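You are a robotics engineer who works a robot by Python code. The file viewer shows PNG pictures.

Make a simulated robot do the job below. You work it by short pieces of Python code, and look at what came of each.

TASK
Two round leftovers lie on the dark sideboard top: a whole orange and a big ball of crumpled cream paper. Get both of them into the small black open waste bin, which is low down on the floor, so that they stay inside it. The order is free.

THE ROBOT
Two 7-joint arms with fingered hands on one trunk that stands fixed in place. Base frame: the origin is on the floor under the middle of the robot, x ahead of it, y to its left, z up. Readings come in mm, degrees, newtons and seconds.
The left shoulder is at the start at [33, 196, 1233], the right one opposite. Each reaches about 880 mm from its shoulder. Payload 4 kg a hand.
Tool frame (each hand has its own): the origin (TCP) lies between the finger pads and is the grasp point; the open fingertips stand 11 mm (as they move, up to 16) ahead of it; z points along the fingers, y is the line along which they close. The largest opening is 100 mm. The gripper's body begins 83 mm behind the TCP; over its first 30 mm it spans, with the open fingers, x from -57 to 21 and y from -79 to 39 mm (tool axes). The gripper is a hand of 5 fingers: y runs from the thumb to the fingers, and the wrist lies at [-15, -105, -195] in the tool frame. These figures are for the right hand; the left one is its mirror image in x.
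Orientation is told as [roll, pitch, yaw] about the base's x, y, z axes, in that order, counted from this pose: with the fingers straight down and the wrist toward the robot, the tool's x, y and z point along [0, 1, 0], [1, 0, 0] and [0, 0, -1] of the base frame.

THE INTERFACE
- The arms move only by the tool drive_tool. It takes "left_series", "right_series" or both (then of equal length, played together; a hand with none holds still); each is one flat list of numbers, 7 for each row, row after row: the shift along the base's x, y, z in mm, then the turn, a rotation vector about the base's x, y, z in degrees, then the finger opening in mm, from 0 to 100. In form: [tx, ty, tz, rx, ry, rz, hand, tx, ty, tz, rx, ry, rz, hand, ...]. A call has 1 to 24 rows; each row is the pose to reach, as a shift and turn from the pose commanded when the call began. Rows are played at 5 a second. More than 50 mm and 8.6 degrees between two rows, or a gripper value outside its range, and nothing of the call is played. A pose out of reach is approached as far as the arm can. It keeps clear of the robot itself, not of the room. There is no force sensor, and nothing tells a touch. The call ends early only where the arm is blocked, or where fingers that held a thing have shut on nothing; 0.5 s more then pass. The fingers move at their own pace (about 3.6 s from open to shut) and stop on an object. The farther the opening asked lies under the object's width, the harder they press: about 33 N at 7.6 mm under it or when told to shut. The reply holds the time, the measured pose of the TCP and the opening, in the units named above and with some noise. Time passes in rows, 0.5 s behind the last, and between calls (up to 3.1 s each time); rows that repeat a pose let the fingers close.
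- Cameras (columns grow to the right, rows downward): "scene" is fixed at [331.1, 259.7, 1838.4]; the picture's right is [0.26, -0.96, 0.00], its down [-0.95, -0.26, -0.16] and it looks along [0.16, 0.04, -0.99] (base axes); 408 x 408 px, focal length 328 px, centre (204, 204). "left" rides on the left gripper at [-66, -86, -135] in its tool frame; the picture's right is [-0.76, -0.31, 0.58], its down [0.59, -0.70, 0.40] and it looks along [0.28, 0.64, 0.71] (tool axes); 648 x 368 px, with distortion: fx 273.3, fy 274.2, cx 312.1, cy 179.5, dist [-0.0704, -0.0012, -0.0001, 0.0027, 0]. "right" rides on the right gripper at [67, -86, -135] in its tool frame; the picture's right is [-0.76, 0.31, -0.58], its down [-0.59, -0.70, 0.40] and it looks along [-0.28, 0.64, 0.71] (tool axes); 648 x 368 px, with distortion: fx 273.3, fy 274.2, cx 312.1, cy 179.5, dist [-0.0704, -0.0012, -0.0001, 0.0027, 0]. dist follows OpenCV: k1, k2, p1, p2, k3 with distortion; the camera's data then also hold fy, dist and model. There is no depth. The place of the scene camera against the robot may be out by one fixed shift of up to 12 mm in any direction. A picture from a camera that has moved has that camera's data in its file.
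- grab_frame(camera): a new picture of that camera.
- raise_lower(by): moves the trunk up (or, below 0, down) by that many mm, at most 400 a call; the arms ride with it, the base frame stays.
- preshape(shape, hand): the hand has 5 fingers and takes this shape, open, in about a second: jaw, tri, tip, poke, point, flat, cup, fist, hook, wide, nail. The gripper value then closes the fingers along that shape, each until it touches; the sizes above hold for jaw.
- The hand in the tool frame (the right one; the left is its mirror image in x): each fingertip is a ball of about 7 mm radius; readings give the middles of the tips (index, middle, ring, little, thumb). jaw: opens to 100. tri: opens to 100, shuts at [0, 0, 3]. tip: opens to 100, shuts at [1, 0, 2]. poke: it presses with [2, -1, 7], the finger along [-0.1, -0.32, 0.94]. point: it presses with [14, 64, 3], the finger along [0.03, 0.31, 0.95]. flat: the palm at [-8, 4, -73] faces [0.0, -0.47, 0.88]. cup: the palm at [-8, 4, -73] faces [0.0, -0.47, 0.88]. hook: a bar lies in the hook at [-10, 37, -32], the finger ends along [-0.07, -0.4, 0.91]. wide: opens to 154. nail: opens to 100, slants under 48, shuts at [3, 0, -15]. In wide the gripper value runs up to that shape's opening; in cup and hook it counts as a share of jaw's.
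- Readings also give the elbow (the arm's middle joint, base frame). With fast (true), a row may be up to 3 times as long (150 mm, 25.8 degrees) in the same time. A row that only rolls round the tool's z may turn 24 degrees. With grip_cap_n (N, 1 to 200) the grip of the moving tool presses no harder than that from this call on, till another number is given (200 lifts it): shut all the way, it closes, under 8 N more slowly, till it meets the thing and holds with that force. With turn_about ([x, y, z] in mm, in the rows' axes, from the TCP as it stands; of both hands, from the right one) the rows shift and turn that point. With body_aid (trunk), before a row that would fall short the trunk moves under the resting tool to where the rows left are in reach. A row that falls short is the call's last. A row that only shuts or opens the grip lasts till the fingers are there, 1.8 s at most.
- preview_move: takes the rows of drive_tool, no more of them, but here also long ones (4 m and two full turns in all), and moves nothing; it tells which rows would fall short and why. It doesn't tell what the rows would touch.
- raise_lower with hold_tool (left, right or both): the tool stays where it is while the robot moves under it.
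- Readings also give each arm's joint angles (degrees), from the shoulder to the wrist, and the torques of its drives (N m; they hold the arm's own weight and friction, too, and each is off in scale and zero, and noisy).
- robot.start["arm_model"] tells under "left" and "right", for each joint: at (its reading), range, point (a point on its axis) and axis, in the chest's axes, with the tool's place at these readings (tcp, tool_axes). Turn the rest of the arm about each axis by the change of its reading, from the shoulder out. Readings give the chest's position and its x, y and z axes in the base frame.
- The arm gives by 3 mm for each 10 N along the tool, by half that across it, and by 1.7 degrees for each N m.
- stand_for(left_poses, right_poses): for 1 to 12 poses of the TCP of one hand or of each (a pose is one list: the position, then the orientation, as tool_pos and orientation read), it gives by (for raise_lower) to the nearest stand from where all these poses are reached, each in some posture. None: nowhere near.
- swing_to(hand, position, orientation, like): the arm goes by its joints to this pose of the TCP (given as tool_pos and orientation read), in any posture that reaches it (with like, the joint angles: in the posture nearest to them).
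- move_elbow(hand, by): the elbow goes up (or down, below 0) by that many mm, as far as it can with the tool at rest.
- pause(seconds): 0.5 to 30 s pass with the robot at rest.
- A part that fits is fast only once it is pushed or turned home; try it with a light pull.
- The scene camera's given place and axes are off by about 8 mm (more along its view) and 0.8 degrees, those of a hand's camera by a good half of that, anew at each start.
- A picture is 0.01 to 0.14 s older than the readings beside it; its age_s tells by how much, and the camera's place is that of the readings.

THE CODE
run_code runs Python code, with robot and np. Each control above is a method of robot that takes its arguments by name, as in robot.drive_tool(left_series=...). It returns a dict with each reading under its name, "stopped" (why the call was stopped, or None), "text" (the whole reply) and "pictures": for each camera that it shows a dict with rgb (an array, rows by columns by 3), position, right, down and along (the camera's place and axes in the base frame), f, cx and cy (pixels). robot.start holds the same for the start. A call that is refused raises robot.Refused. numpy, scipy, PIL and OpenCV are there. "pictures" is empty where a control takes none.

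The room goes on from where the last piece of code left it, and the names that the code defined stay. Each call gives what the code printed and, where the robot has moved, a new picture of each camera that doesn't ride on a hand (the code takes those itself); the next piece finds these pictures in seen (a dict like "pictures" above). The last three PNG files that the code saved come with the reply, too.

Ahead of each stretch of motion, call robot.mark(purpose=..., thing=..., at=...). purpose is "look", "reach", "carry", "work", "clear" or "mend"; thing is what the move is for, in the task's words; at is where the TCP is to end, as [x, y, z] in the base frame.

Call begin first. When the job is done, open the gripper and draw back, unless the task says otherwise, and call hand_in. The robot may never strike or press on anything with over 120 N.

Request:
begin()

```text
The code runs in /workdir/runs/start0.
t: 0.0
left_tool_pos: [366.2, 421.0, 1201.6]
left_orientation: [0.0, 0.1, -0.1]
left_finger_gap: 99.6
left_shape: jaw
left_fingertips: [[-5.2, 54.2, 0.5], [11.0, 57.1, 3.6], [27.8, 57.7, 0.2], [42.4, 53.0, -20.9], [0.7, -58.6, 2.5]]
left_joint angles: [4.1, 76.4, 42.0, 122.9, 83.8, -100.8, 23.8]
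left_joint torques: [5.0, 14.9, 6.88, -0.7, -0.38, 0.73, -0.13]
left_elbow: [57.3, 535.0, 1171.8]
right_tool_pos: [450.2, -26.8, 1184.8]
right_orientation: [-0.1, 0.0, 0.0]
right_finger_gap: 99.8
right_shape: jaw
right_fingertips: [[6.0, 55.4, -0.1], [-11.3, 56.9, 3.3], [-27.3, 57.2, 0.7], [-42.4, 52.6, -20.9], [0.8, -58.4, 3.6]]
right_joint angles: [89.7, 26.2, -59.3, 121.2, 62.8, -115.2, 79.1]
right_joint torques: [17.12, 0.2, 6.91, -1.25, -0.6, 0.39, 0.1]
right_elbow: [349.5, -324.9, 1234.2]
trunk travel left (down, up): [-431.0, 316.0]
chest position: [12.9, 0.4, 1232.9]
chest axes: [[0.999, 0.0, -0.044], [0.0, 1.0, -0.0001], [0.044, 0.0001, 0.999]]
at 0 s; pictures: scene
```

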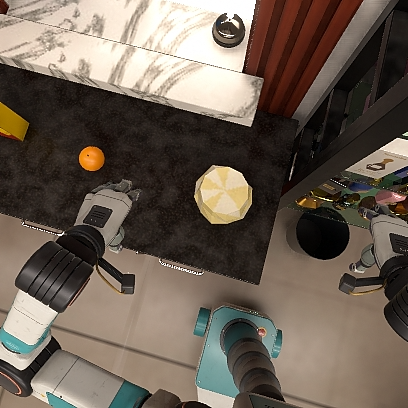

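```python
from PIL import Image
import json
s=robot.start
print(s.keys())
print(json.dumps(s['arm_model'],default=str))
P={}
for c in ['scene','left','right']:
    r=robot.grab_frame(camera=c)
    p=r['pictures'][c]; P[c]=p
    print(c,{k:v for k,v in p.items() if k!='rgb'})
    im=Image.fromarray(p['rgb']); k=3 if c=='scene' else 2
    im.resize((im.width*k,im.height*k),Image.LANCZOS).save(f'{c}0.png')
print(r['text'])
```

```text
dict_keys(['stopped', 'text', 't', 'left_tool_pos', 'left_orientation', 'left_finger_gap', 'left_shape', 'left_fingertips', 'left_joint angles', 'left_joint torques', 'left_elbow', 'right_tool_pos', 'right_orientation', 'right_finger_gap', 'right_shape', 'right_fingertips', 'right_joint angles', 'right_joint torques', 'right_elbow', 'trunk travel left (down, up)', 'chest position', 'chest axes', 'pictures', 'arm_model'])
{"left": {"at": [4.13, 76.43, 41.99, 122.91, 83.84, -100.81, 23.79], "range": [[-66.0, 170.0], [-23.0, 147.0], [-147.0, 147.0], [2.0, 144.0], [-164.0, 164.0], [-115.0, 115.0], [-172.0, 172.0]], "point": [[19.5, 125.0, 0.3], [19.5, 196.0, 0.3], [21.3, 296.1, -23.8], [46.5, 534.4, -58.6], [116.6, 521.7, 19.7], [240.1, 436.2, 174.1], [275.1, 436.2, 131.7]], "axis": [[0.0, -1.0, -0.0001], [0.9974, 0.0, 0.0724], [-0.017, -0.9721, 0.234], [0.7195, -0.1744, -0.6722], [-0.5736, 0.3965, -0.7168], [-0.312, -0.9149, -0.2563], [-0.6363, 0.0008, 0.7714]], "slides": [false, false, false, false, false, false, false], "tcp": [353.8, 421.1, -16.1], "tool_axes": [[0.0009, 1.0, -0.0003], [0.999, -0.0009, 0.0439], [0.0439, -0.0004, -0.999]]}, "right": {"at": [89.7, 26.16, -59.32, 121.22, 62.75, -115.17, 79.13], "range": [[-66.0, 170.0], [-23.0, 147.0], [-147.0, 147.0], [2.0, 144.0], [-164.0, 164.0], [-115.0, 115.0], [-172.0, 172.0]], "point": [[19.5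, -125.4, 0.3], [19.5, -196.4, 0.2], [112.0, -241.7, -0.2], [339.2, -324.2, 14.2], [354.5, -233.4, 66.4], [324.6, -42.0, 160.6], [359.6, -42.0, 118.2]], "axis": [[0.0, -1.0, -0.0001], [-0.0049, 0.0001, -1.0], [0.8976, -0.4409, -0.0045], [-0.2207, -0.4581, 0.861], [-0.1388, 0.8886, 0.4372], [0.7572, -0.1893, 0.6251], [0.6367, 0.0003, -0.7711]], "slides": [false, false, false, false, false, false, false], "tcp": [438.3, -26.9, -29.5], "tool_axes": [[0.0003, 1.0, 0.0007], [0.999, -0.0003, 0.0444], [0.0444, 0.0007, -0.999]]}}
scene {'position': array([ 331.1,  259.7, 1838.4]), 'right': array([ 0.2643, -0.9644,  0.    ]), 'down': array([-0.9513, -0.2607, -0.1642]), 'along': array([ 0.1584,  0.0434, -0.9864]), 'f': 327.6, 'cx': 204.0, 'cy': 204.0, 'age_s': 0.091}
left {'position': array([ 280.9,  353.8, 1336.1]), 'right': array([-0.3078, -0.7567, -0.5767]), 'down': array([-0.7027,  0.5895, -0.3984]), 'along': array([ 0.6414,  0.2827, -0.7132]), 'f': 273.3, 'cx': 312.1, 'cy': 179.5, 'fy': 274.2, 'dist': array([-0.0704, -0.0012, -0.0001,  0.0027,  0.    ]), 'model': 'radial', 'age_s': 0.095}
right {'position': array([ 366.4,   39.8, 1319.5]), 'right': array([ 0.3065, -0.7572,  0.5767]), 'down': array([-0.7032, -0.5885, -0.399 ]), 'along': array([ 0.6415, -0.2834, -0.7128]), 'f': 273.3, 'cx': 312.1, 'cy': 179.5, 'fy': 274.2, 'dist': array([-0.0704, -0.0012, -0.0001,  0.0027,  0.    ]), 'model': 'radial', 'age_s': 0.095}
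taken
at 0 s; pictures: scene0.png, left0.png, right0.png
```

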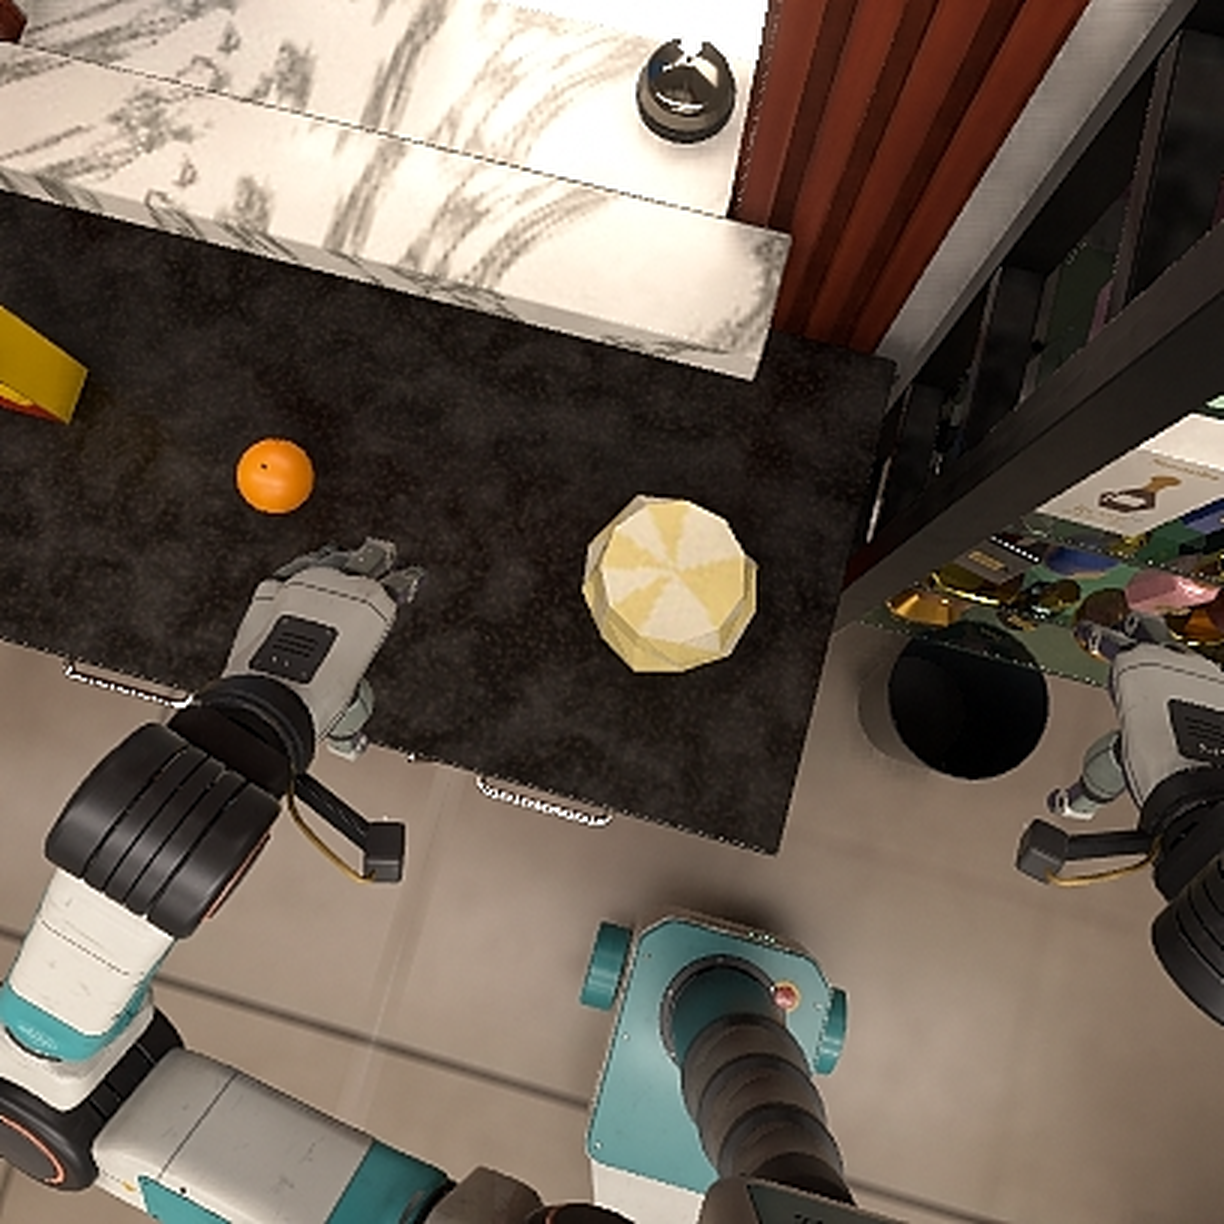

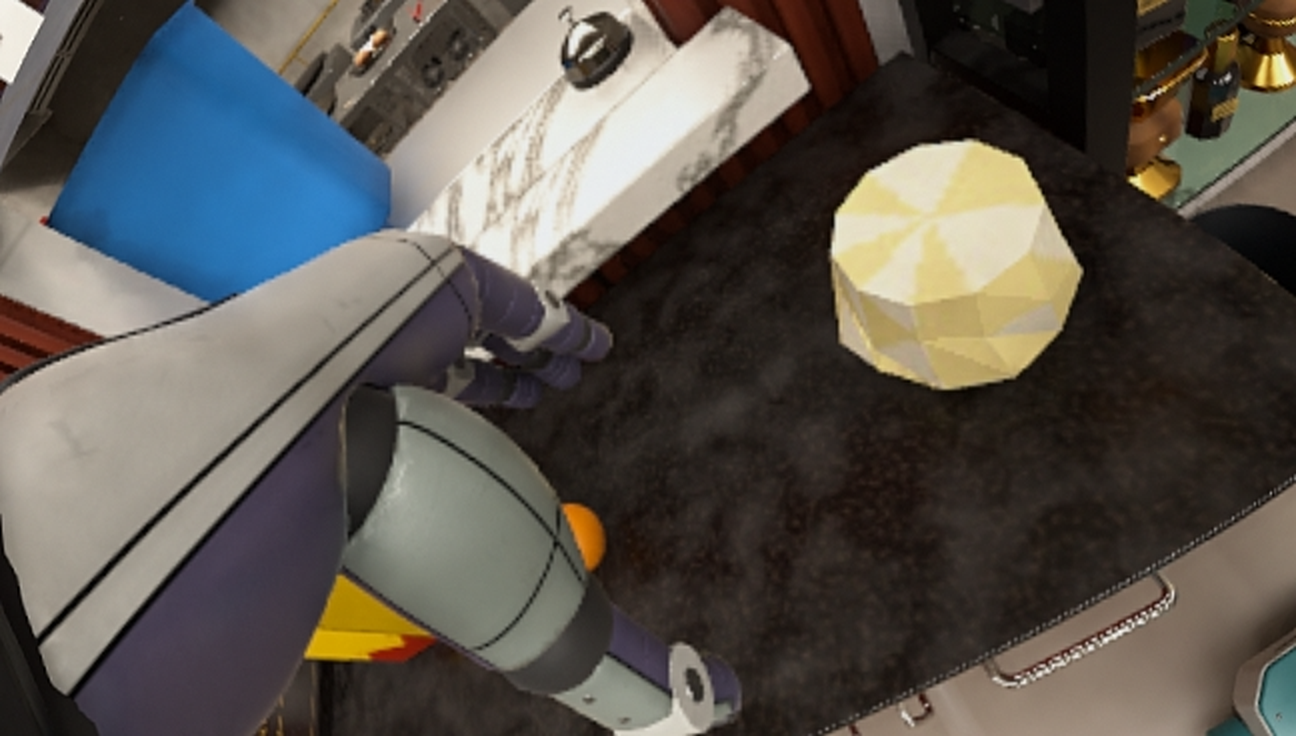

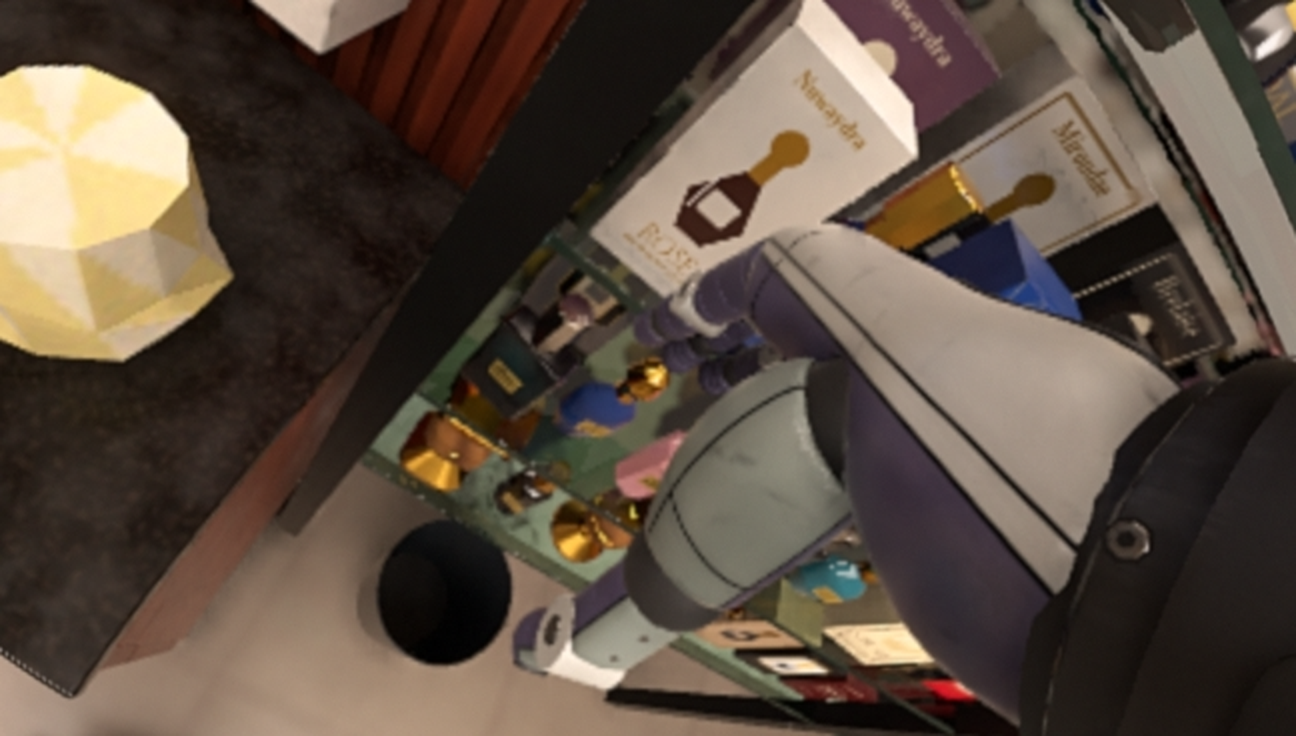

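```python
import cv2
from scipy.spatial.transform import Rotation as Rot
from scipy.optimize import least_squares
np.set_printoptions(precision=1,suppress=True)
def ray(p,u,v):
    if 'dist' in p:
        K=np.array([[p['f'],0,p['cx']],[0,p['fy'],p['cy']],[0,0,1.]])
        x,y=cv2.undistortPointsIter(np.array([[[u,v]]],float),K,np.array(p['dist'],float),None,None,(3,100,1e-9))[0,0]
    else:
        x,y=(u-p['cx'])/p['f'],(v-p['cy'])/p['f']
    d=x*p['right']+y*p['down']+p['along']
    return np.array(p['position']),d/np.linalg.norm(d)
def proj(p,X):
    X=np.atleast_2d(X)-p['position']
    c=np.stack([X@p['right'],X@p['down'],X@p['along']],1)
    if 'dist' in p:
        K=np.array([[p['f'],0,p['cx']],[0,p['fy'],p['cy']],[0,0,1.]])
        return cv2.projectPoints(c,np.zeros(3),np.zeros(3),K,np.array(p['dist'],float))[0][:,0]
    return c[:,:2]/c[:,2:]*p['f']+[p['cx'],p['cy']]
def tri(*rs):
    A=np.zeros((3,3));b=np.zeros(3)
    for o,d in rs:
        M=np.eye(3)-np.outer(d,d);A+=M;b+=M@o
    X=np.linalg.solve(A,b)
    return X,[round(float(np.linalg.norm(np.cross(X-o,d))),1) for o,d in rs]
def onz(r,z):
    o,d=r;return o+d*(z-o[2])/d[2]
S=lambda u,v:ray(P['scene'],(u+.5)/3-.5,(v+.5)/3-.5)
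L=lambda u,v:ray(P['left'],(u+.5)/2-.5,(v+.5)/2-.5)
R=lambda u,v:ray(P['right'],(u+.5)/2-.5,(v+.5)/2-.5)
print('ball top',tri(S(673,572),L(928,218),R(62,152)))
print('sideboard corner',tri(S(776,854),R(73,696)))
print('sideboard far corner',tri(S(895,360),L(904,52)))
print('bin centre',tri(S(968,700),R(444,592)))
print('marble corner low',tri(S(754,380),L(811,88),R(320,54)))
print('marble corner up',tri(S(764,348),L(790,45)))
print('orange',tri(S(275,476),L(570,538)))
print('gold thing',tri(S(920,607),L(1155,178),R(432,462)))
def crop(p,box,k,name,gamma=1):
    a=(255*(p['rgb']/255.)**gamma).astype(np.uint8)
    im=Image.fromarray(a).crop(box);im.resize((im.width*k,im.height*k),Image.BICUBIC).save(name)
crop(P['scene'],(260,160,400,300),8,'a.png',.5)
crop(P['right'],(120,180,340,368),6,'b.png',.5)
crop(P['scene'],(180,150,270,240),10,'c.png',1)
```

```text
ball top (array([ 509.4,  252.8, 1015.5]), [3.5, 5.2, 2.5])
sideboard corner (array([303.7,  90.6, 872.3]), [2.0, 2.0])
sideboard far corner (array([820.5,  81.4, 863.8]), [8.4, 8.4])
bin centre (array([ 562.3, -194.9,  436.7]), [7.5, 7.5])
marble corner low (array([ 695. ,  228.9, 1010.8]), [4.6, 6.2, 2.6])
marble corner up (array([ 712.4,  225.1, 1043.8]), [6.1, 6.1])
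orange (array([525.8, 660.2, 900.7]), [0.1, 0.1])
gold thing (array([609.7, -41. , 692.1]), [8.7, 16.7, 8.0])
at 0 s; pictures: a.png, b.png, c.png
```

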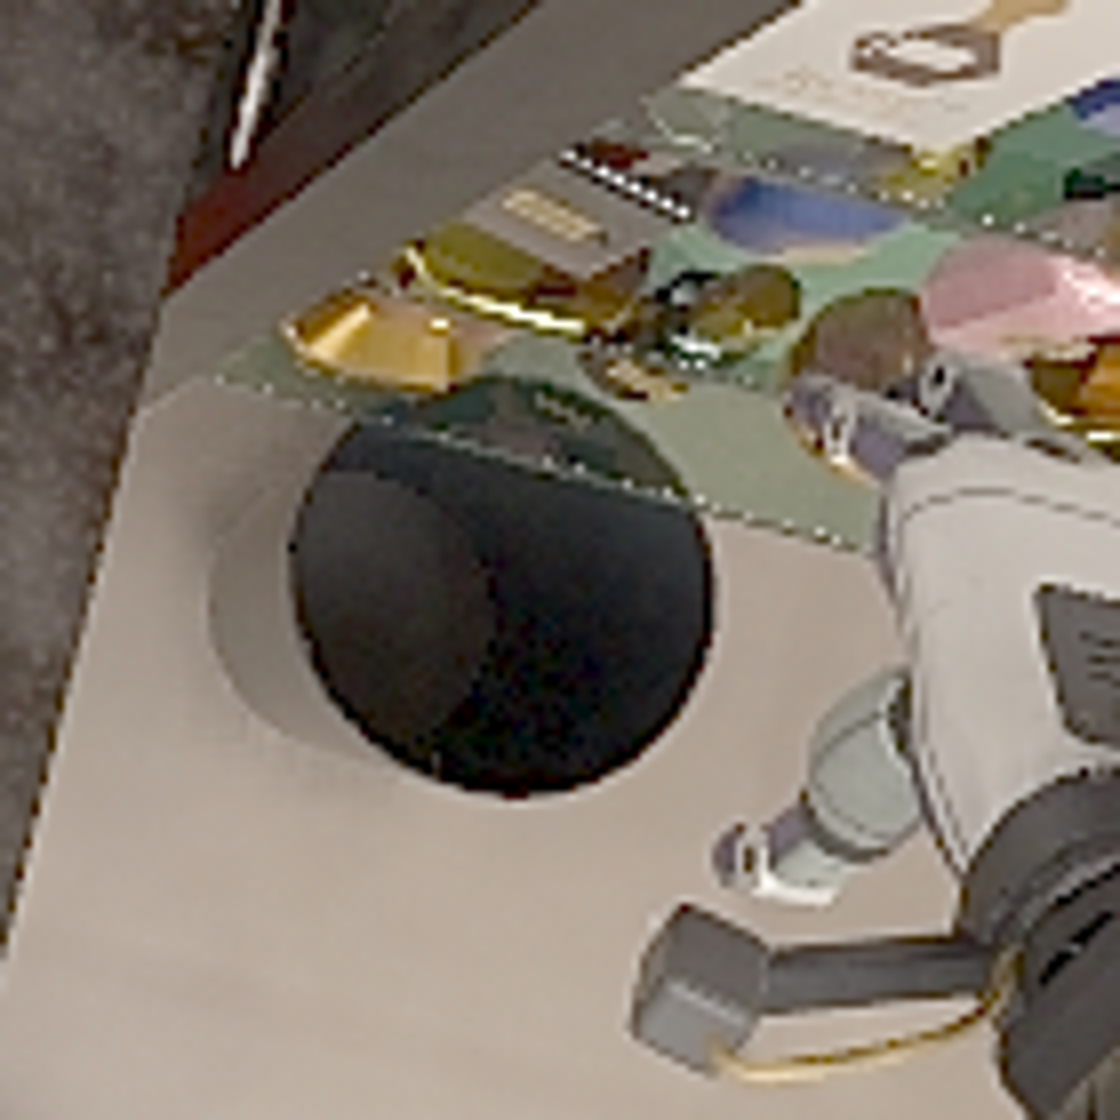

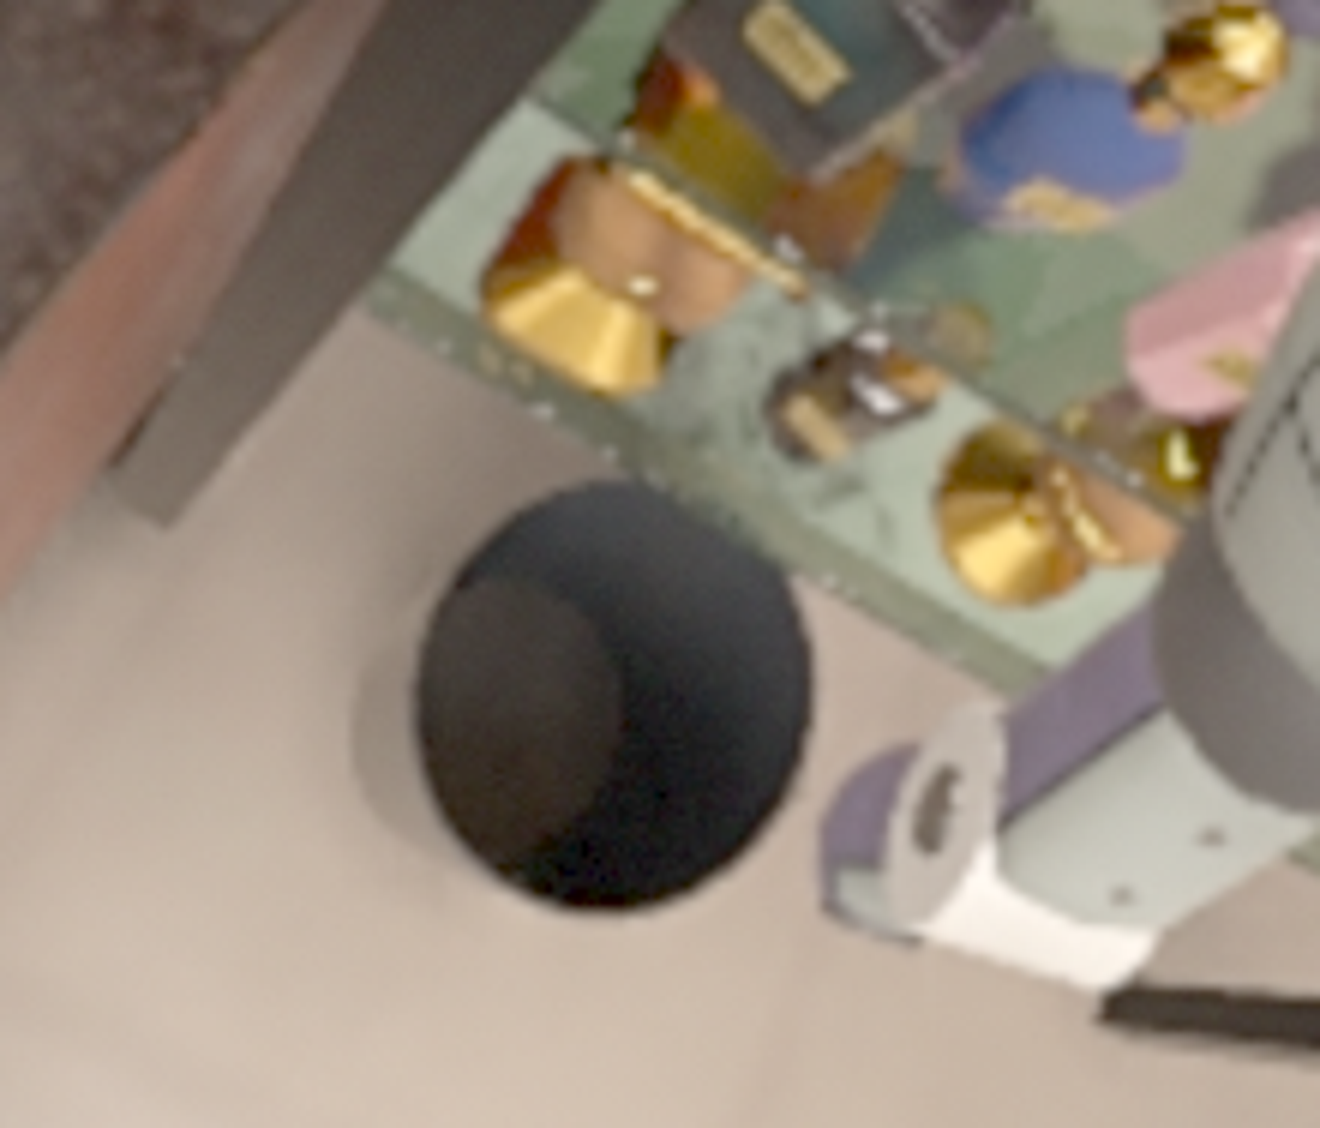

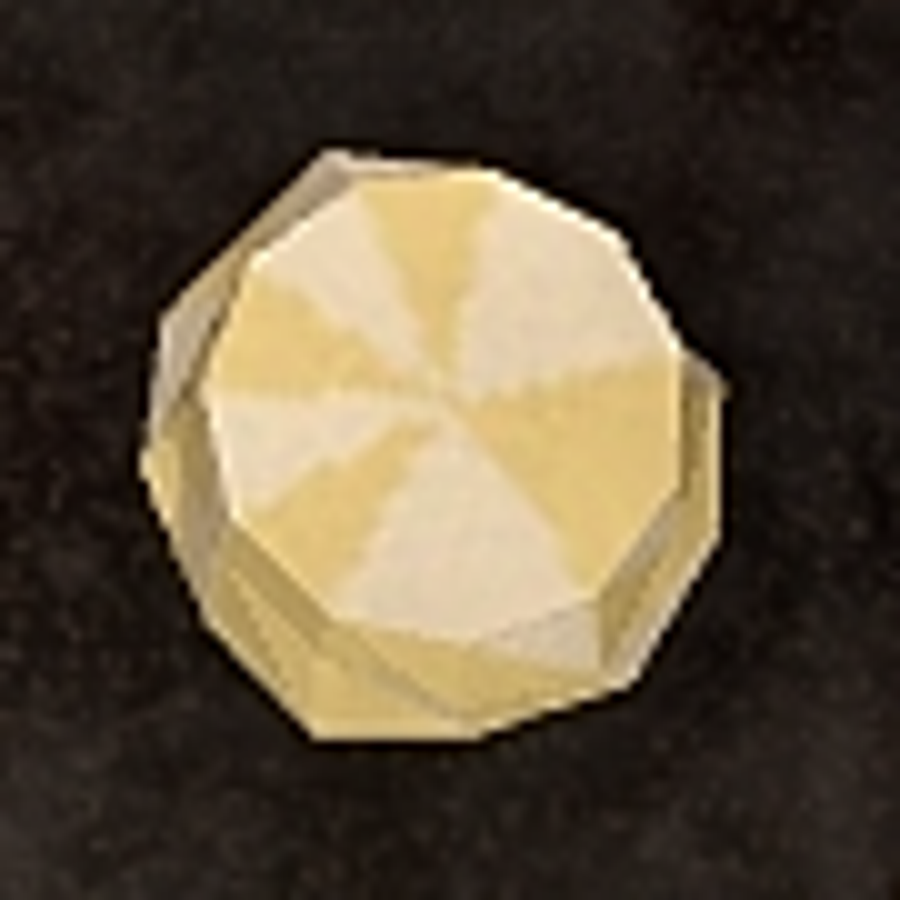

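```python
def avg(c,n=6):
    ps=[robot.grab_frame(camera=c)['pictures'][c] for _ in range(n)]
    p=dict(ps[-1]); p['rgb']=np.mean([q['rgb'] for q in ps],0).round().astype(np.uint8)
    for k in ['position','right','down','along']: p[k]=np.mean([q[k] for q in ps],0)
    return p
for c in P: P[c]=avg(c)
crop(P['scene'],(185,155,265,235),12,'a.png',1.5)
crop(P['left'],(405,60,555,210),8,'b.png',2)
crop(P['right'],(0,20,130,190),7,'c.png',2)
Rb=lambda u,v:ray(P['right'],(u+.5)/6-.5+120,(v+.5)/6-.5+180)
Sb=lambda u,v:ray(P['scene'],(u+.5)/8-.5+260,(v+.5)/8-.5+160)
print('leg',onz(Rb(170,528),0),onz(Rb(112,495),0),'leg2',onz(Rb(1100,1015),0))
print('bin base',onz(Sb(350,610),5),onz(Rb(488,725),5))
for z in (250,290,330): print(z,onz(Sb(502,587),z),onz(Rb(615,698),z))
print('sideboard foot',onz(R(180,645),0),onz(R(105,667),0))
```

```text
leg [600.5  33.6   0. ] [600.   78.2   0. ] leg2 [ 611.7 -803.     0. ]
bin base [ 598.4 -242.     5. ] [ 589.8 -229.3    5. ]
250 [ 600.6 -260.7  250. ] [ 596.  -240.4  250. ]
290 [ 593.8 -247.6  290. ] [ 587.4 -229.9  290. ]
330 [ 587.  -234.5  330. ] [ 578.9 -219.4  330. ]
sideboard foot [336.9  92.    0. ] [250.5 175.3   0. ]
at 0 s; pictures: a.png, b.png, c.png
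```

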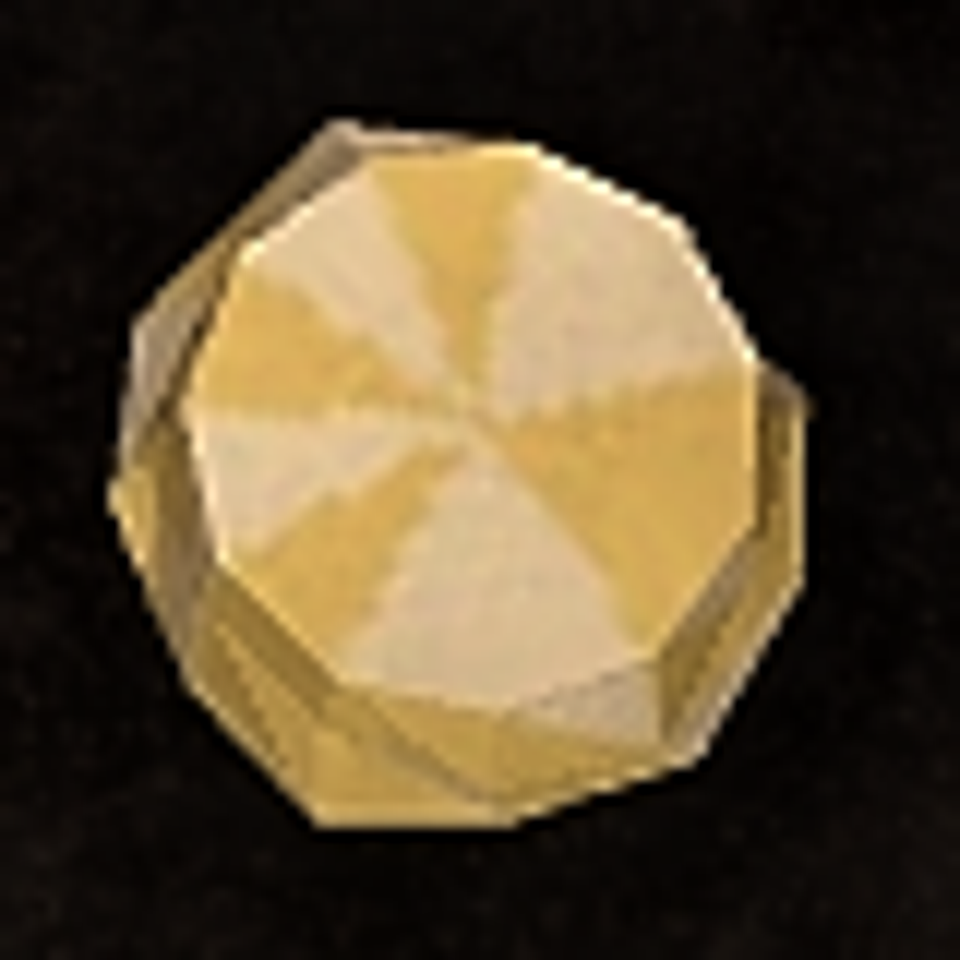

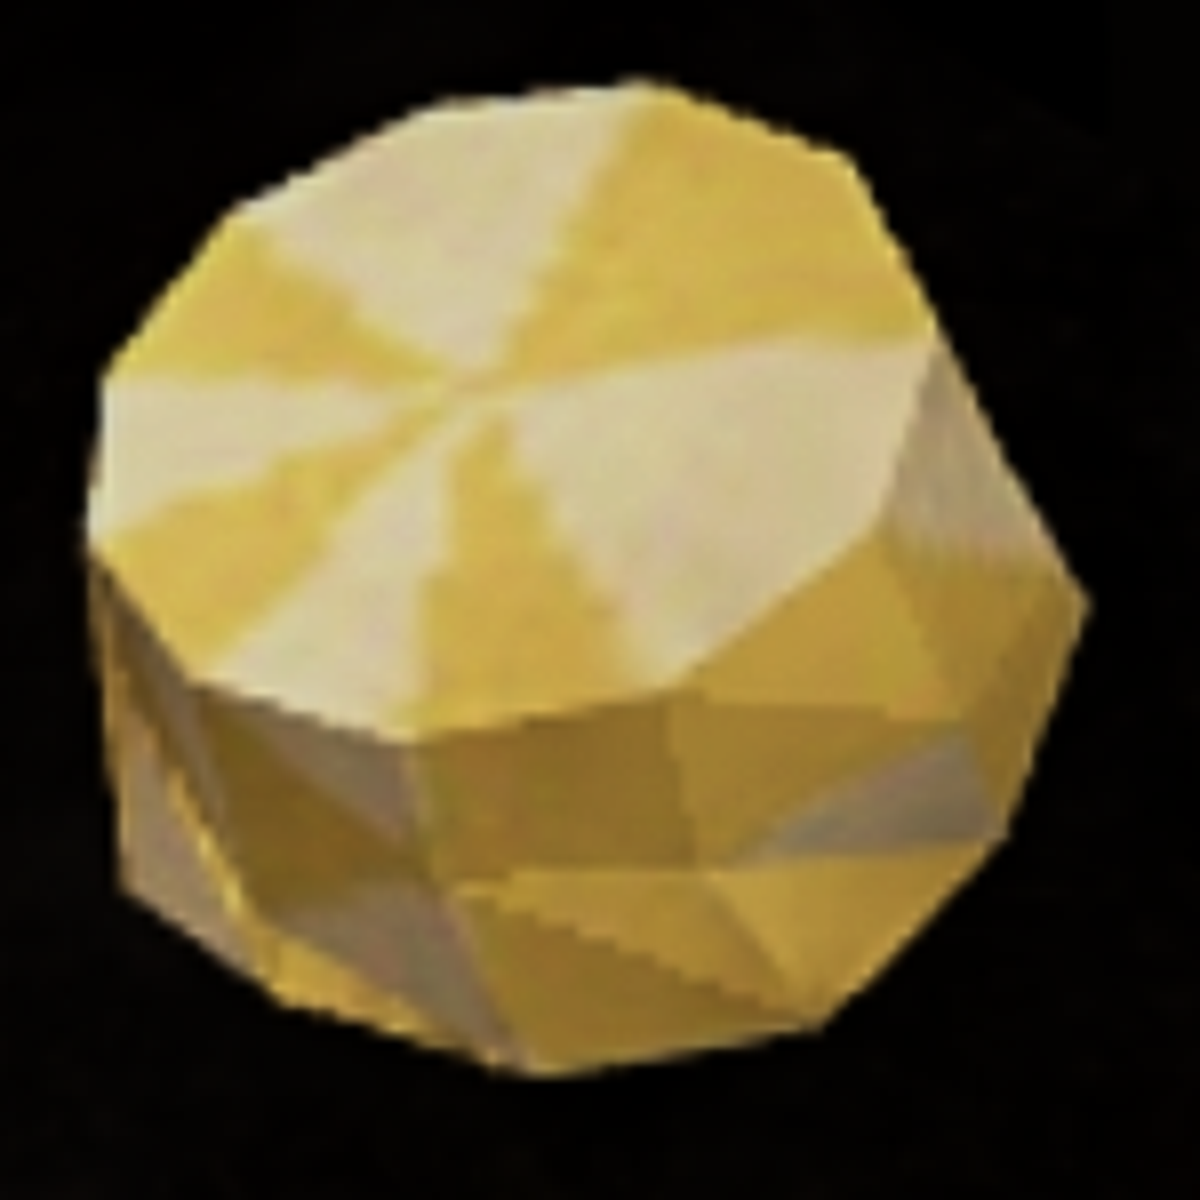

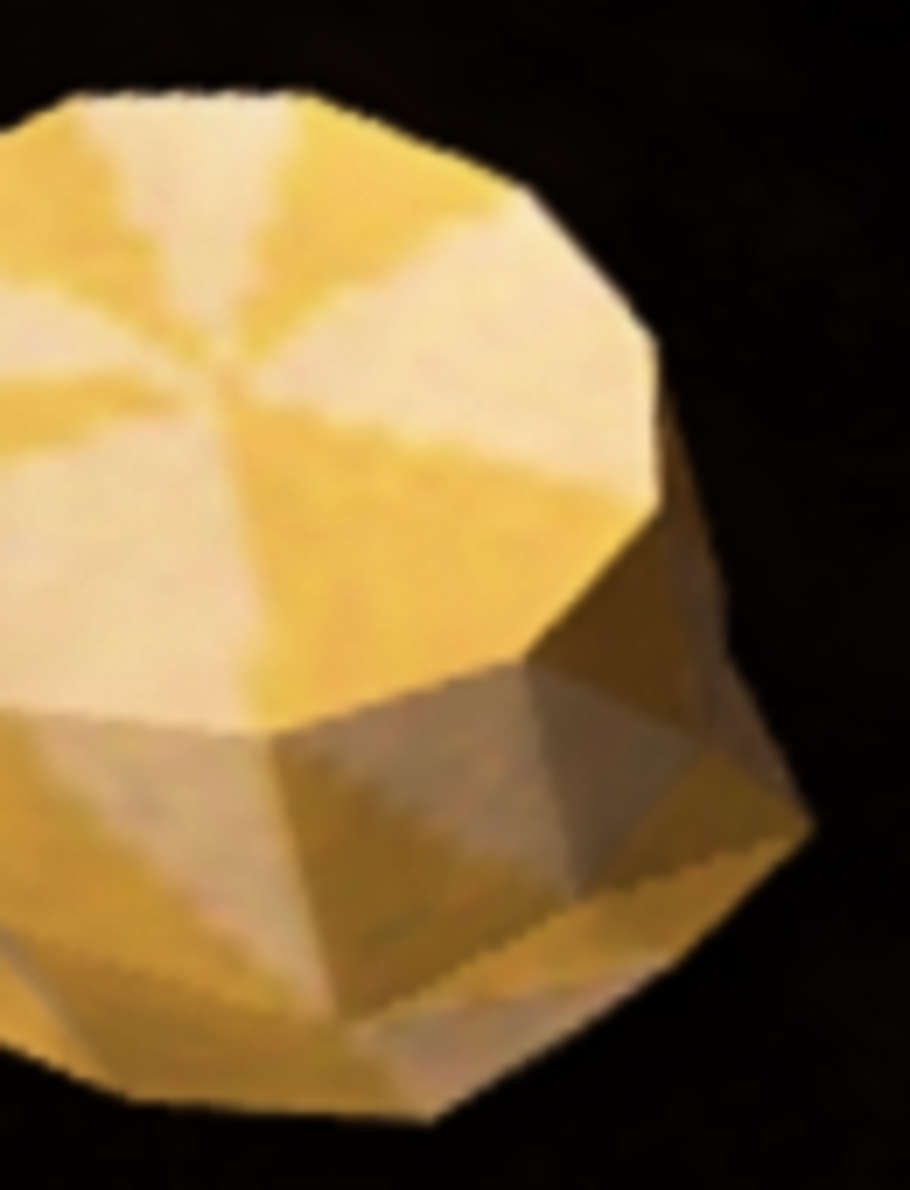

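```python
cs=lambda u,v:('scene',(u+.5)/12-.5+185,(v+.5)/12-.5+155)
cl=lambda u,v:('left',(u+.5)/8-.5+405,(v+.5)/8-.5+60)
cr=lambda u,v:('right',(u+.5)/7-.5+0,(v+.5)/7-.5+20)
fs=lambda u,v:('scene',(u+.5)/3-.5,(v+.5)/3-.5)
fl=lambda u,v:('left',(u+.5)/2-.5,(v+.5)/2-.5)
fr=lambda u,v:('right',(u+.5)/2-.5,(v+.5)/2-.5)
obs={'c':[cs(473,420),cl(470,385),cr(220,372)],
's1':[cs(365,160),cl(105,375),cr(305,93)],'s2':[cs(535,148),cl(235,210),cr(528,188)],'s3':[cs(685,222),cl(430,105),cr(657,340)],
's4':[cs(760,365),cl(645,80),cr(660,505)],'s5':[cs(755,525),cl(850,160),cr(525,657)],'s6':[cs(650,657),cl(938,340),cr(268,735)],
's7':[cs(500,708),cl(878,525)],'s8':[cs(340,680),cl(665,690)],'s9':[cs(222,565),cl(410,742)],'s10':[cs(188,410),cl(195,680)],'s11':[cs(243,255),cl(88,545),cr(78,95)],
't6':[cs(660,750),cl(1090,603),cr(340,1030)],'t7':[cs(490,810),cl(965,725)],'t8':[cs(325,715),cl(700,868)],
'u4':[cs(808,400),cr(815,828)],'u5':[cs(805,585),cr(675,960)],'u6':[cs(700,760),cr(432,1122)],'u7':[cs(510,825),cl(1005,840),cr(130,1100)],
'u8':[cs(315,825),cl(820,1028)],'u9':[cs(190,680),cl(530,1075)],'u10':[cs(110,490),cl(245,915)],'u11':[cs(135,325),cl(122,885)],
'corner':[fs(776,854),fr(73,696)],'far':[fs(895,360),fl(904,52)],'marb':[fs(754,380),fl(811,88),fr(320,54)],'marb2':[fs(764,348),fl(790,45)],'marb3':[fs(791,234),fl(728,8)],
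'bin':[('scene',(502.5)/8-.5+260,587.5/8-.5+160),('right',615.5/6-.5+120,698.5/6-.5+180)]}
def adj(p,x):
    q=dict(p);Rm=Rot.from_rotvec(np.radians(x[3:6])).as_matrix()
    q['position']=p['position']+x[:3]
    for k in ['right','down','along']: q[k]=Rm@p[k]
    return q
names=list(obs);cams=['scene','left','right']
X0=np.array([tri(*[ray(P[c],u,v) for c,u,v in obs[n]])[0] for n in names])
def res(x):
    Q={c:adj(P[c],x[6*i:6*i+6]) for i,c in enumerate(cams)}
    X=x[18:].reshape(-1,3);r=[]
    for n,Xi in zip(names,X):
        for c,u,v in obs[n]: r+=list((proj(Q[c],Xi)[0]-[u,v])/.5)
    r+=list(x[:18]/np.array([7,7,9,.5,.5,.5]+[3,3,3,.3,.3,.3]*2))
    r.append((X[names.index('corner'),2]-X[names.index('far'),2])/1)
    r.append((X[names.index('bin'),2]-290)/20)
    return np.array(r)
sol=least_squares(res,np.r_[np.zeros(18),X0.ravel()],loss='soft_l1')
np.set_printoptions(precision=2)
print(sol.x[:18].reshape(3,6),sol.cost)
np.set_printoptions(precision=1)
Q={c:adj(P[c],sol.x[6*i:6*i+6]) for i,c in enumerate(cams)}
XX=dict(zip(names,sol.x[18:].reshape(-1,3)))
for n in names:
    d=XX[n]-XX['c'];print(n,XX[n],'r %.1f az %.0f'%(np.hypot(*d[:2]),np.degrees(np.arctan2(d[1],d[0]))))
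a=P['scene']['rgb'].astype(float)
m=(a[...,0]>120)&(a[...,2]<90);m[:140]=0;m[176:]=0;m[:,:70]=0;m[:,110:]=0
vv,uu=np.nonzero(m);print(uu.mean(),vv.mean(),np.sqrt(m.sum()/np.pi),uu.min(),uu.max(),vv.min(),vv.max())
O=onz(ray(Q['scene'],uu.mean(),vv.mean()),XX['corner'][2]+36);print(O,(O-Q['scene']['position'])@Q['scene']['along'])
```

```text
[[ 3.44 -4.26  0.1   0.35  0.59 -0.07]
 [ 3.46  1.29 -4.82  0.28 -0.15  0.65]
 [-8.66 -0.52  4.53 -0.33  0.07 -0.09]] 30.9308559703616
c [ 507.9  256.3 1015.8] r 0.0 az 0
s1 [ 557.4  293.8 1014. ] r 62.1 az 37
s2 [ 569.5  258.7 1014.4] r 61.6 az 2
s3 [ 561.7  224.6 1013.7] r 62.5 az -31
s4 [ 537.   201.2 1013.6] r 62.3 az -62
s5 [ 502.   193.9 1012.9] r 62.7 az -95
s6 [ 469.1  207.6 1011.5] r 62.3 az -129
s7 [ 448.1  234.8 1015.6] r 63.6 az -160
s8 [ 446.4  269.9 1014.2] r 63.0 az 168
s9 [ 463.4  299.9 1013.6] r 62.3 az 136
s10 [ 494.4  316.9 1014.2] r 62.1 az 103
s11 [ 530.5  314.9 1012.9] r 62.8 az 69
t6 [458.6 196.3 940.3] r 77.7 az -129
t7 [434.9 232.4 971.6] r 76.8 az -162
t8 [444.8 271.6 959.8] r 64.9 az 166
u4 [555.1 180.8 912.9] r 89.0 az -58
u5 [507.5 172.5 932.6] r 83.8 az -90
u6 [463.1 185.  917.3] r 84.3 az -122
u7 [437.4 223.4 915.4] r 77.8 az -155
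u8 [424.1 268.4 926.5] r 84.7 az 172
u9 [451.3 306.3 909.1] r 75.5 az 139
u10 [480.8 331.2 965.6] r 79.6 az 110
u11 [530.8 342.4 912.6] r 89.1 az 75
corner [295.1  89.6 865.9] r 270.4 az -142
far [814.6  89.2 866. ] r 349.4 az -29
marb [ 694.1  233.  1006.9] r 187.7 az -7
marb2 [ 708.1  229.8 1044. ] r 202.0 az -8
marb3 [ 813.2  234.1 1049.8] r 306.1 az -4
bin [ 578.6 -238.7  291.6] r 500.0 az -82
91.15618661257606 158.27789046653143 12.527041705391134 79 103 146 170
[520.1 661.6 901.9] 972.615363168534
at 0 s; pictures: none, as the robot has not moved
```

```python
Rb=lambda u,v:ray(Q['right'],(u+.5)/6-.5+120,(v+.5)/6-.5+180)
Sb=lambda u,v:ray(Q['scene'],(u+.5)/8-.5+260,(v+.5)/8-.5+160)
S=lambda u,v:ray(Q['scene'],(u+.5)/3-.5,(v+.5)/3-.5)
L=lambda u,v:ray(Q['left'],(u+.5)/2-.5,(v+.5)/2-.5)
R=lambda u,v:ray(Q['right'],(u+.5)/2-.5,(v+.5)/2-.5)
def onx(r,x):
    o,d=r;return o+d*(x-o[0])/d[0]
print('leg',onz(Rb(170,528),0),onz(Rb(112,495),0),'leg2',onz(Rb(1100,1015),0))
for x in (580,595,610):
    print(x,'shelf1',[onx(r,x) for r in (Sb(215,378),Sb(860,550),Rb(375,315),Rb(1010,695),L(1185,205),L(1296,122))])
    print('   shelf2',[onx(r,x) for r in (Rb(530,100),Rb(1180,515))],'shelf3',[onx(r,x) for r in (Sb(640,125),Sb(1050,240),R(555,235),R(640,305))])
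print('post',[onx(r,592) for r in (S(866,618),S(1224,398),R(365,455),R(755,0),L(1130,175),L(1137,0))])
rimS=[Sb(*p) for p in [(290,570),(330,440),(510,378),(660,450),(714,600),(660,740),(515,798),(350,725)]]
rimR=[Rb(*p) for p in [(416,710),(470,560),(625,483),(770,550),(813,690),(750,845),(600,911),(460,845)]]
def circ(pts):
    pts=np.array(pts)[:,:2];A=np.c_[2*pts,np.ones(len(pts))];c=np.linalg.lstsq(A,(pts**2).sum(1),rcond=None)[0];return c[:2],np.sqrt(c[2]+c[:2]@c[:2])
for z in (270,290,310): print(z,circ([onz(r,z) for r in rimS]),circ([onz(r,z) for r in rimR]))
print('base',onz(Sb(350,610),5),onz(Rb(488,725),5))
print('yellow',onz(S(68,422),866),onz(S(87,370),866))
for h,ps in [('right',[[508,256,960,0,0,60]]),('right',[[508,256,960,0,0,0]]),('right',[[560,-239,400,0,0,0]]),('right',[[560,-239,400,0,-30,0]]),('right',[[540,-239,330,0,-20,0]]),('right',[[540,-239,250,0,0,0]]),('left',[[520,662,900,0,0,30]]),('left',[[540,-220,700,0,0,-60]]),('left',[[540,-220,500,0,0,-60]]),('left',[[540,-220,400,0,0,-60]]),('right',[[520,662,900,0,-40,60]])]:
    try:
        r=robot.stand_for(**{h+'_poses':ps});print(h,ps,r['text'])
    except Exception as e: print(e)
```

```text
leg [591.   25.1   0. ] [590.5  69.7   0. ] leg2 [ 601.7 -817.5    0. ]
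580 shelf1 [array([580. ,  22.6, 659.7]), array([ 580. , -274.3,  657.6]), array([580. ,  16.2, 648.6]), array([ 580. , -299.7,  655.4]), array([580. , -61.4, 632.5]), array([ 580. , -228.6,  627.8])]
   shelf2 [array([580. ,  23.7, 877.5]), array([ 580. , -216.4,  888.5])] shelf3 [array([ 580. ,   19.9, 1135. ]), array([ 580. ,  -97.5, 1127.8]), array([ 580. ,   22.6, 1120.8]), array([ 580. ,  -38.3, 1121.1])]
595 shelf1 [array([595. ,   8.4, 587.7]), array([ 595. , -306.7,  585.5]), array([595. ,  14.6, 603. ]), array([ 595. , -322.5,  610.3]), array([595. , -82.5, 597.1]), array([ 595. , -258.2,  592.1])]
   shelf2 [array([595. ,  22.7, 847.3]), array([ 595. , -233.7,  859.1])] shelf3 [array([ 595. ,    5.5, 1092.1]), array([ 595. , -119.1, 1084.4]), array([ 595. ,   21.5, 1107.1]), array([ 595. ,  -43.6, 1107.4])]
610 shelf1 [array([610. ,  -5.9, 515.6]), array([ 610. , -339. ,  513.3]), array([610. ,  13.1, 557.4]), array([ 610. , -345.4,  565.2]), array([ 610. , -103.7,  561.6]), array([ 610. , -287.8,  556.4])]
   shelf2 [array([610. ,  21.7, 817.2]), array([ 610. , -250.9,  829.7])] shelf3 [array([ 610. ,   -8.8, 1049.1]), array([ 610. , -140.7, 1040.9]), array([ 610. ,   20.4, 1093.4]), array([ 610. ,  -48.8, 1093.7])]
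post [array([592. ,  11.1, 631.1]), array([ 592. ,   11.1, 1364.2]), array([592. ,  22.2, 642.4]), array([ 592. ,   24.9, 1265. ]), array([592. ,  10.4, 745.4]), array([592. ,  16.7, 959.5])]
270 (array([ 585.4, -246.4]), np.float64(126.67784628507039)) (array([ 591. , -247.4]), np.float64(124.69530457836073))
290 (array([ 582.2, -240. ]), np.float64(125.06256770592087)) (array([ 586.5, -241.9]), np.float64(122.32923035583863))
310 (array([ 579. , -233.6]), np.float64(123.44728912676877)) (array([ 582.1, -236.5]), np.float64(119.9631561333137))
base [ 581.8 -234.     5. ] [ 580.1 -239.     5. ]
yellow [526.1 903.1 866. ] [584.9 903.5 866. ]
right [[508, 256, 960, 0, 0, 60]] by: -100.0
right [[508, 256, 960, 0, 0, 0]] by: -100.0
right [[560, -239, 400, 0, 0, 0]] by: -300.0
right [[560, -239, 400, 0, -30, 0]] by: -300.0
right [[540, -239, 330, 0, -20, 0]] by: -300.0
right [[540, -239, 250, 0, 0, 0]] by: -400.0
left [[520, 662, 900, 0, 0, 30]] by: -200.0
left [[540, -220, 700, 0, 0, -60]] by: -200.0
left [[540, -220, 500, 0, 0, -60]] by: -300.0
left [[540, -220, 400, 0, 0, -60]] by: -400.0
right [[520, 662, 900, 0, -40, 60]] by: None
at 0 s; pictures: scene
```

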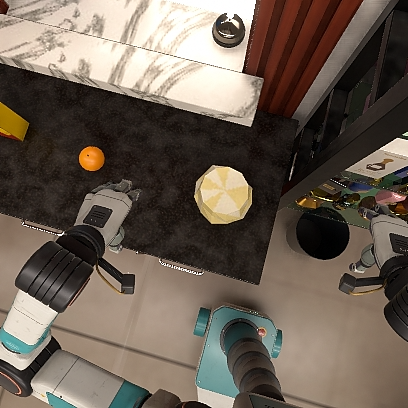

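```python
AM=s['arm_model']
R0=np.array([[0,1,0],[1,0,0],[0,0,-1.]]).T
def ori2R(o): return Rot.from_euler('xyz',o,degrees=True).as_matrix()@R0
def R2ori(Rm): return Rot.from_matrix(Rm@R0.T).as_euler('xyz',degrees=True)
def fk(h,q,cp,cA):
    m=AM[h];Rm=np.eye(3);t=np.zeros(3);pts=[];axs=[]
    for i in range(7):
        p=np.array(m['point'][i]);a=np.array(m['axis'][i]);a=a/np.linalg.norm(a)
        pts.append(Rm@p+t);axs.append(Rm@a)
        Ri=cv2.Rodrigues(a*np.radians(q[i]-m['at'][i]))[0]
        t=t+Rm@(p-Ri@p);Rm=Rm@Ri
    C=np.array(cA).T
    return (C@(Rm@np.array(m['tcp'])+t)+cp, C@Rm@np.array(m['tool_axes']).T, np.array(pts)@C.T+cp, np.array(axs)@C.T)
cp0=np.array(s['chest position']);cA0=np.array(s['chest axes'])
for h in ('left','right'):
    T,Rm,pts,axs=fk(h,s[h+'_joint angles'],cp0,cA0);print(T,R2ori(Rm),pts,np.linalg.norm(pts[3]-pts[1]),np.linalg.norm(pts[5]-pts[3]),Rm.T@(pts[5]-T),Rm.T@(pts[6]-T))
def row(cur,pos,ori,g):
    return list(np.array(pos,float)-cur[0])+list(Rot.from_matrix(ori2R(ori)@ori2R(cur[1]).T).as_rotvec(degrees=True))+[g]
cur={h:(np.array(s[h+'_tool_pos']),np.array(s[h+'_orientation'])) for h in ('left','right')}
r=robot.preview_move(left_series=row(cur['left'],[520,662,1000],[0,0,30],100)+row(cur['left'],[520,662,900],[0,0,30],100));print(r)
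r=robot.preview_move(right_series=row(cur['right'],[508,256,1060],[0,0,60],100)+row(cur['right'],[508,256,950],[0,0,60],100));print(r)
r=robot.preview_move(left_series=row(cur['left'],[450,-100,1000],[0,0,-60],100)+row(cur['left'],[520,-220,750],[0,-20,-60],100));print(r)
```

```text
[ 365.7  421.6 1201. ] [-0.  0. -0.] [[  32.4  125.4 1232.3]
 [  32.4  196.4 1232.3]
 [  33.1  296.5 1208.1]
 [  56.7  534.8 1172.1]
 [ 130.3  522.1 1247.2]
 [ 260.5  436.8 1396. ]
 [ 293.6  436.8 1352.1]] 344.5469217654659 318.22561673418227 [  14.9 -105.2 -195. ] [  15.   -72.1 -151.1]
[ 449.5  -26.9 1184.2] [ 0.  0. -0.] [[  32.4 -125.  1232.4]
 [  32.4 -196.  1232.3]
 [ 124.7 -241.4 1227.8]
 [ 352.3 -324.  1232.2]
 [ 370.  -233.3 1283.7]
 [ 344.4  -41.9 1379.2]
 [ 377.5  -41.9 1335.2]] 344.572375237675 318.2476549803807 [ -15.  -105.1 -195. ] [ -15.   -72.1 -151. ]
{'stopped': None, 'text': 'every row is in reach\nleft fingertips at the last pose, as now bent (base frame): [[571.0, 685.0, 901.0], [564.0, 700.0, 897.0], [556.0, 716.0, 901.0], [544.0, 726.0, 922.0], [470.0, 633.0, 898.0]]', 'every row is in reach': '', 'left fingertips at the last pose, as now bent (base frame)': [[571.0, 685.0, 901.0], [564.0, 700.0, 897.0], [556.0, 716.0, 901.0], [544.0, 726.0, 922.0], [470.0, 633.0, 898.0]], 'pictures': {}}
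{'stopped': None, 'text': 'every row is in reach\nright fingertips at the last pose, as now bent (base frame): [[530.0, 307.0, 950.0], [546.0, 300.0, 946.0], [561.0, 291.0, 950.0], [572.0, 280.0, 971.0], [479.0, 206.0, 947.0]]', 'every row is in reach': '', 'right fingertips at the last pose, as now bent (base frame)': [[530.0, 307.0, 950.0], [546.0, 300.0, 946.0], [561.0, 291.0, 950.0], [572.0, 280.0, 971.0], [479.0, 206.0, 947.0]], 'pictures': {}}
{'stopped': None, 'text': 'left hand would fall short: row 1, 2 (row 1: the arm would meet the other arm; short by 44.0 mm and 5.0 degrees; another posture of the arm reaches the last pose; with body_aid the robot looks for a place from which the rows are in reach)\nleft fingertips at the last pose, as now bent (base frame): [[541.0, -267.0, 770.0], [557.0, -262.0, 767.0], [572.0, -253.0, 771.0], [579.0, -235.0, 789.0], [493.0, -174.0, 728.0]]', 'left hand would fall short': 'row 1, 2 (row 1: the arm would meet the other arm; short by 44.0 mm and 5.0 degrees; another posture of the arm reaches the last pose; with body_aid the robot looks for a place from which the rows are in reach)', 'left fingertips at the last pose, as now bent (base frame)': [[541.0, -267.0, 770.0], [557.0, -262.0, 767.0], [572.0, -253.0, 771.0], [579.0, -235.0, 789.0], [493.0, -174.0, 728.0]], 'pictures': {}}
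at 0 s; pictures: scene
```

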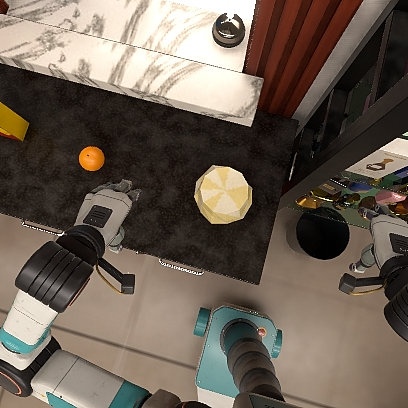

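```python
import time
print('base front',onz(S(740,925),300),'trunk foot',onz(S(720,1015),300),'wheels',onz(S(606,965),100),onz(S(832,1030),100))
t0=time.time()
def sf(h,ps):
    return robot.stand_for(**{h+'_poses':ps})['by']
for z in (700,600,550,500,450,400,350,300,250,200,150,100):
    print(z,[sf('right',[[x,-240,z,0,0,0]]) for x in (200,400,583,700)],round(time.time()-t0,1))
    if time.time()-t0>60:break
```

```text
base front [156.4  22.  300. ] trunk foot [ 23.3  19.2 300. ] wheels [  9.8 194.5 100. ] [   9.4 -198.2  100. ]
700 [0.0, 0.0, -100.0, -300.0] 0.7
600 [0.0, 0.0, -200.0, -300.0] 1.3
550 [0.0, -100.0, -200.0, -300.0] 2.0
500 [-100.0, -100.0, -200.0, -400.0] 2.6
450 [-100.0, -200.0, -300.0, -400.0] 3.3
400 [-200.0, -200.0, -300.0, -400.0] 3.9
350 [-200.0, -300.0, -400.0, -400.0] 4.6
300 [-300.0, -300.0, -400.0, -400.0] 5.2
250 [-300.0, -300.0, -400.0, -400.0] 5.8
200 [-400.0, -400.0, -400.0, -400.0] 6.4
150 [-400.0, -400.0, -400.0, None] 7.1
100 [None, -400.0, -400.0, None] 7.8
at 0 s; pictures: scene
```

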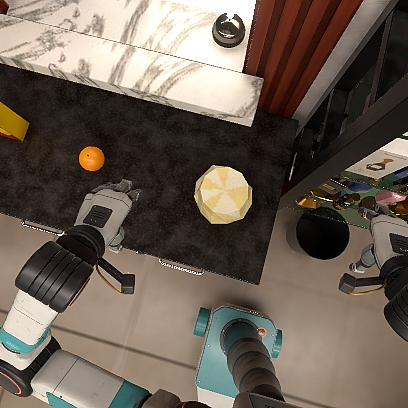

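```python
t0=time.time()
cache={}
def f(x,z):
    k=(x,round(z))
    if k not in cache:
        b=sf('right',[[x,-240,z,0,0,0]]);cache[k]=-500 if b is None else b
    return cache[k]
B={}
for lev in (0,-100,-200,-300,-400):
    B[lev]=[]
    for x in (200,330,460,583):
        lo,hi=-50,950
        for i in range(8):
            mid=(lo+hi)/2
            if f(x,mid)>=lev: hi=mid
            else: lo=mid
        B[lev].append([x-105,(lo+hi)/2+195])
    print(lev,np.array(B[lev]).tolist(),circ(B[lev]),round(time.time()-t0))
```

```text
0 [[95.0, 705.546875], [225.0, 736.796875], [355.0, 811.015625], [478.0, 939.921875]] (array([  30.7, 1239.6]), np.float64(538.1706575065655)) 5
-100 [[95.0, 600.078125], [225.0, 631.328125], [355.0, 697.734375], [478.0, 814.921875]] (array([  31.3, 1163.2]), np.float64(566.5640812579165)) 9
-200 [[95.0, 498.515625], [225.0, 518.046875], [355.0, 576.640625], [478.0, 682.109375]] (array([  81.1, 1018. ]), np.float64(519.8258247699639)) 13
-300 [[95.0, 396.953125], [225.0, 408.671875], [355.0, 455.546875], [478.0, 545.390625]] (array([114.7, 914.7]), np.float64(518.0795462426016)) 16
-400 [[95.0, 303.203125], [225.0, 205.546875], [355.0, 232.890625], [478.0, 291.484375]] (array([286., 450.]), np.float64(242.583606214319)) 20
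at 0 s; pictures: scene
```

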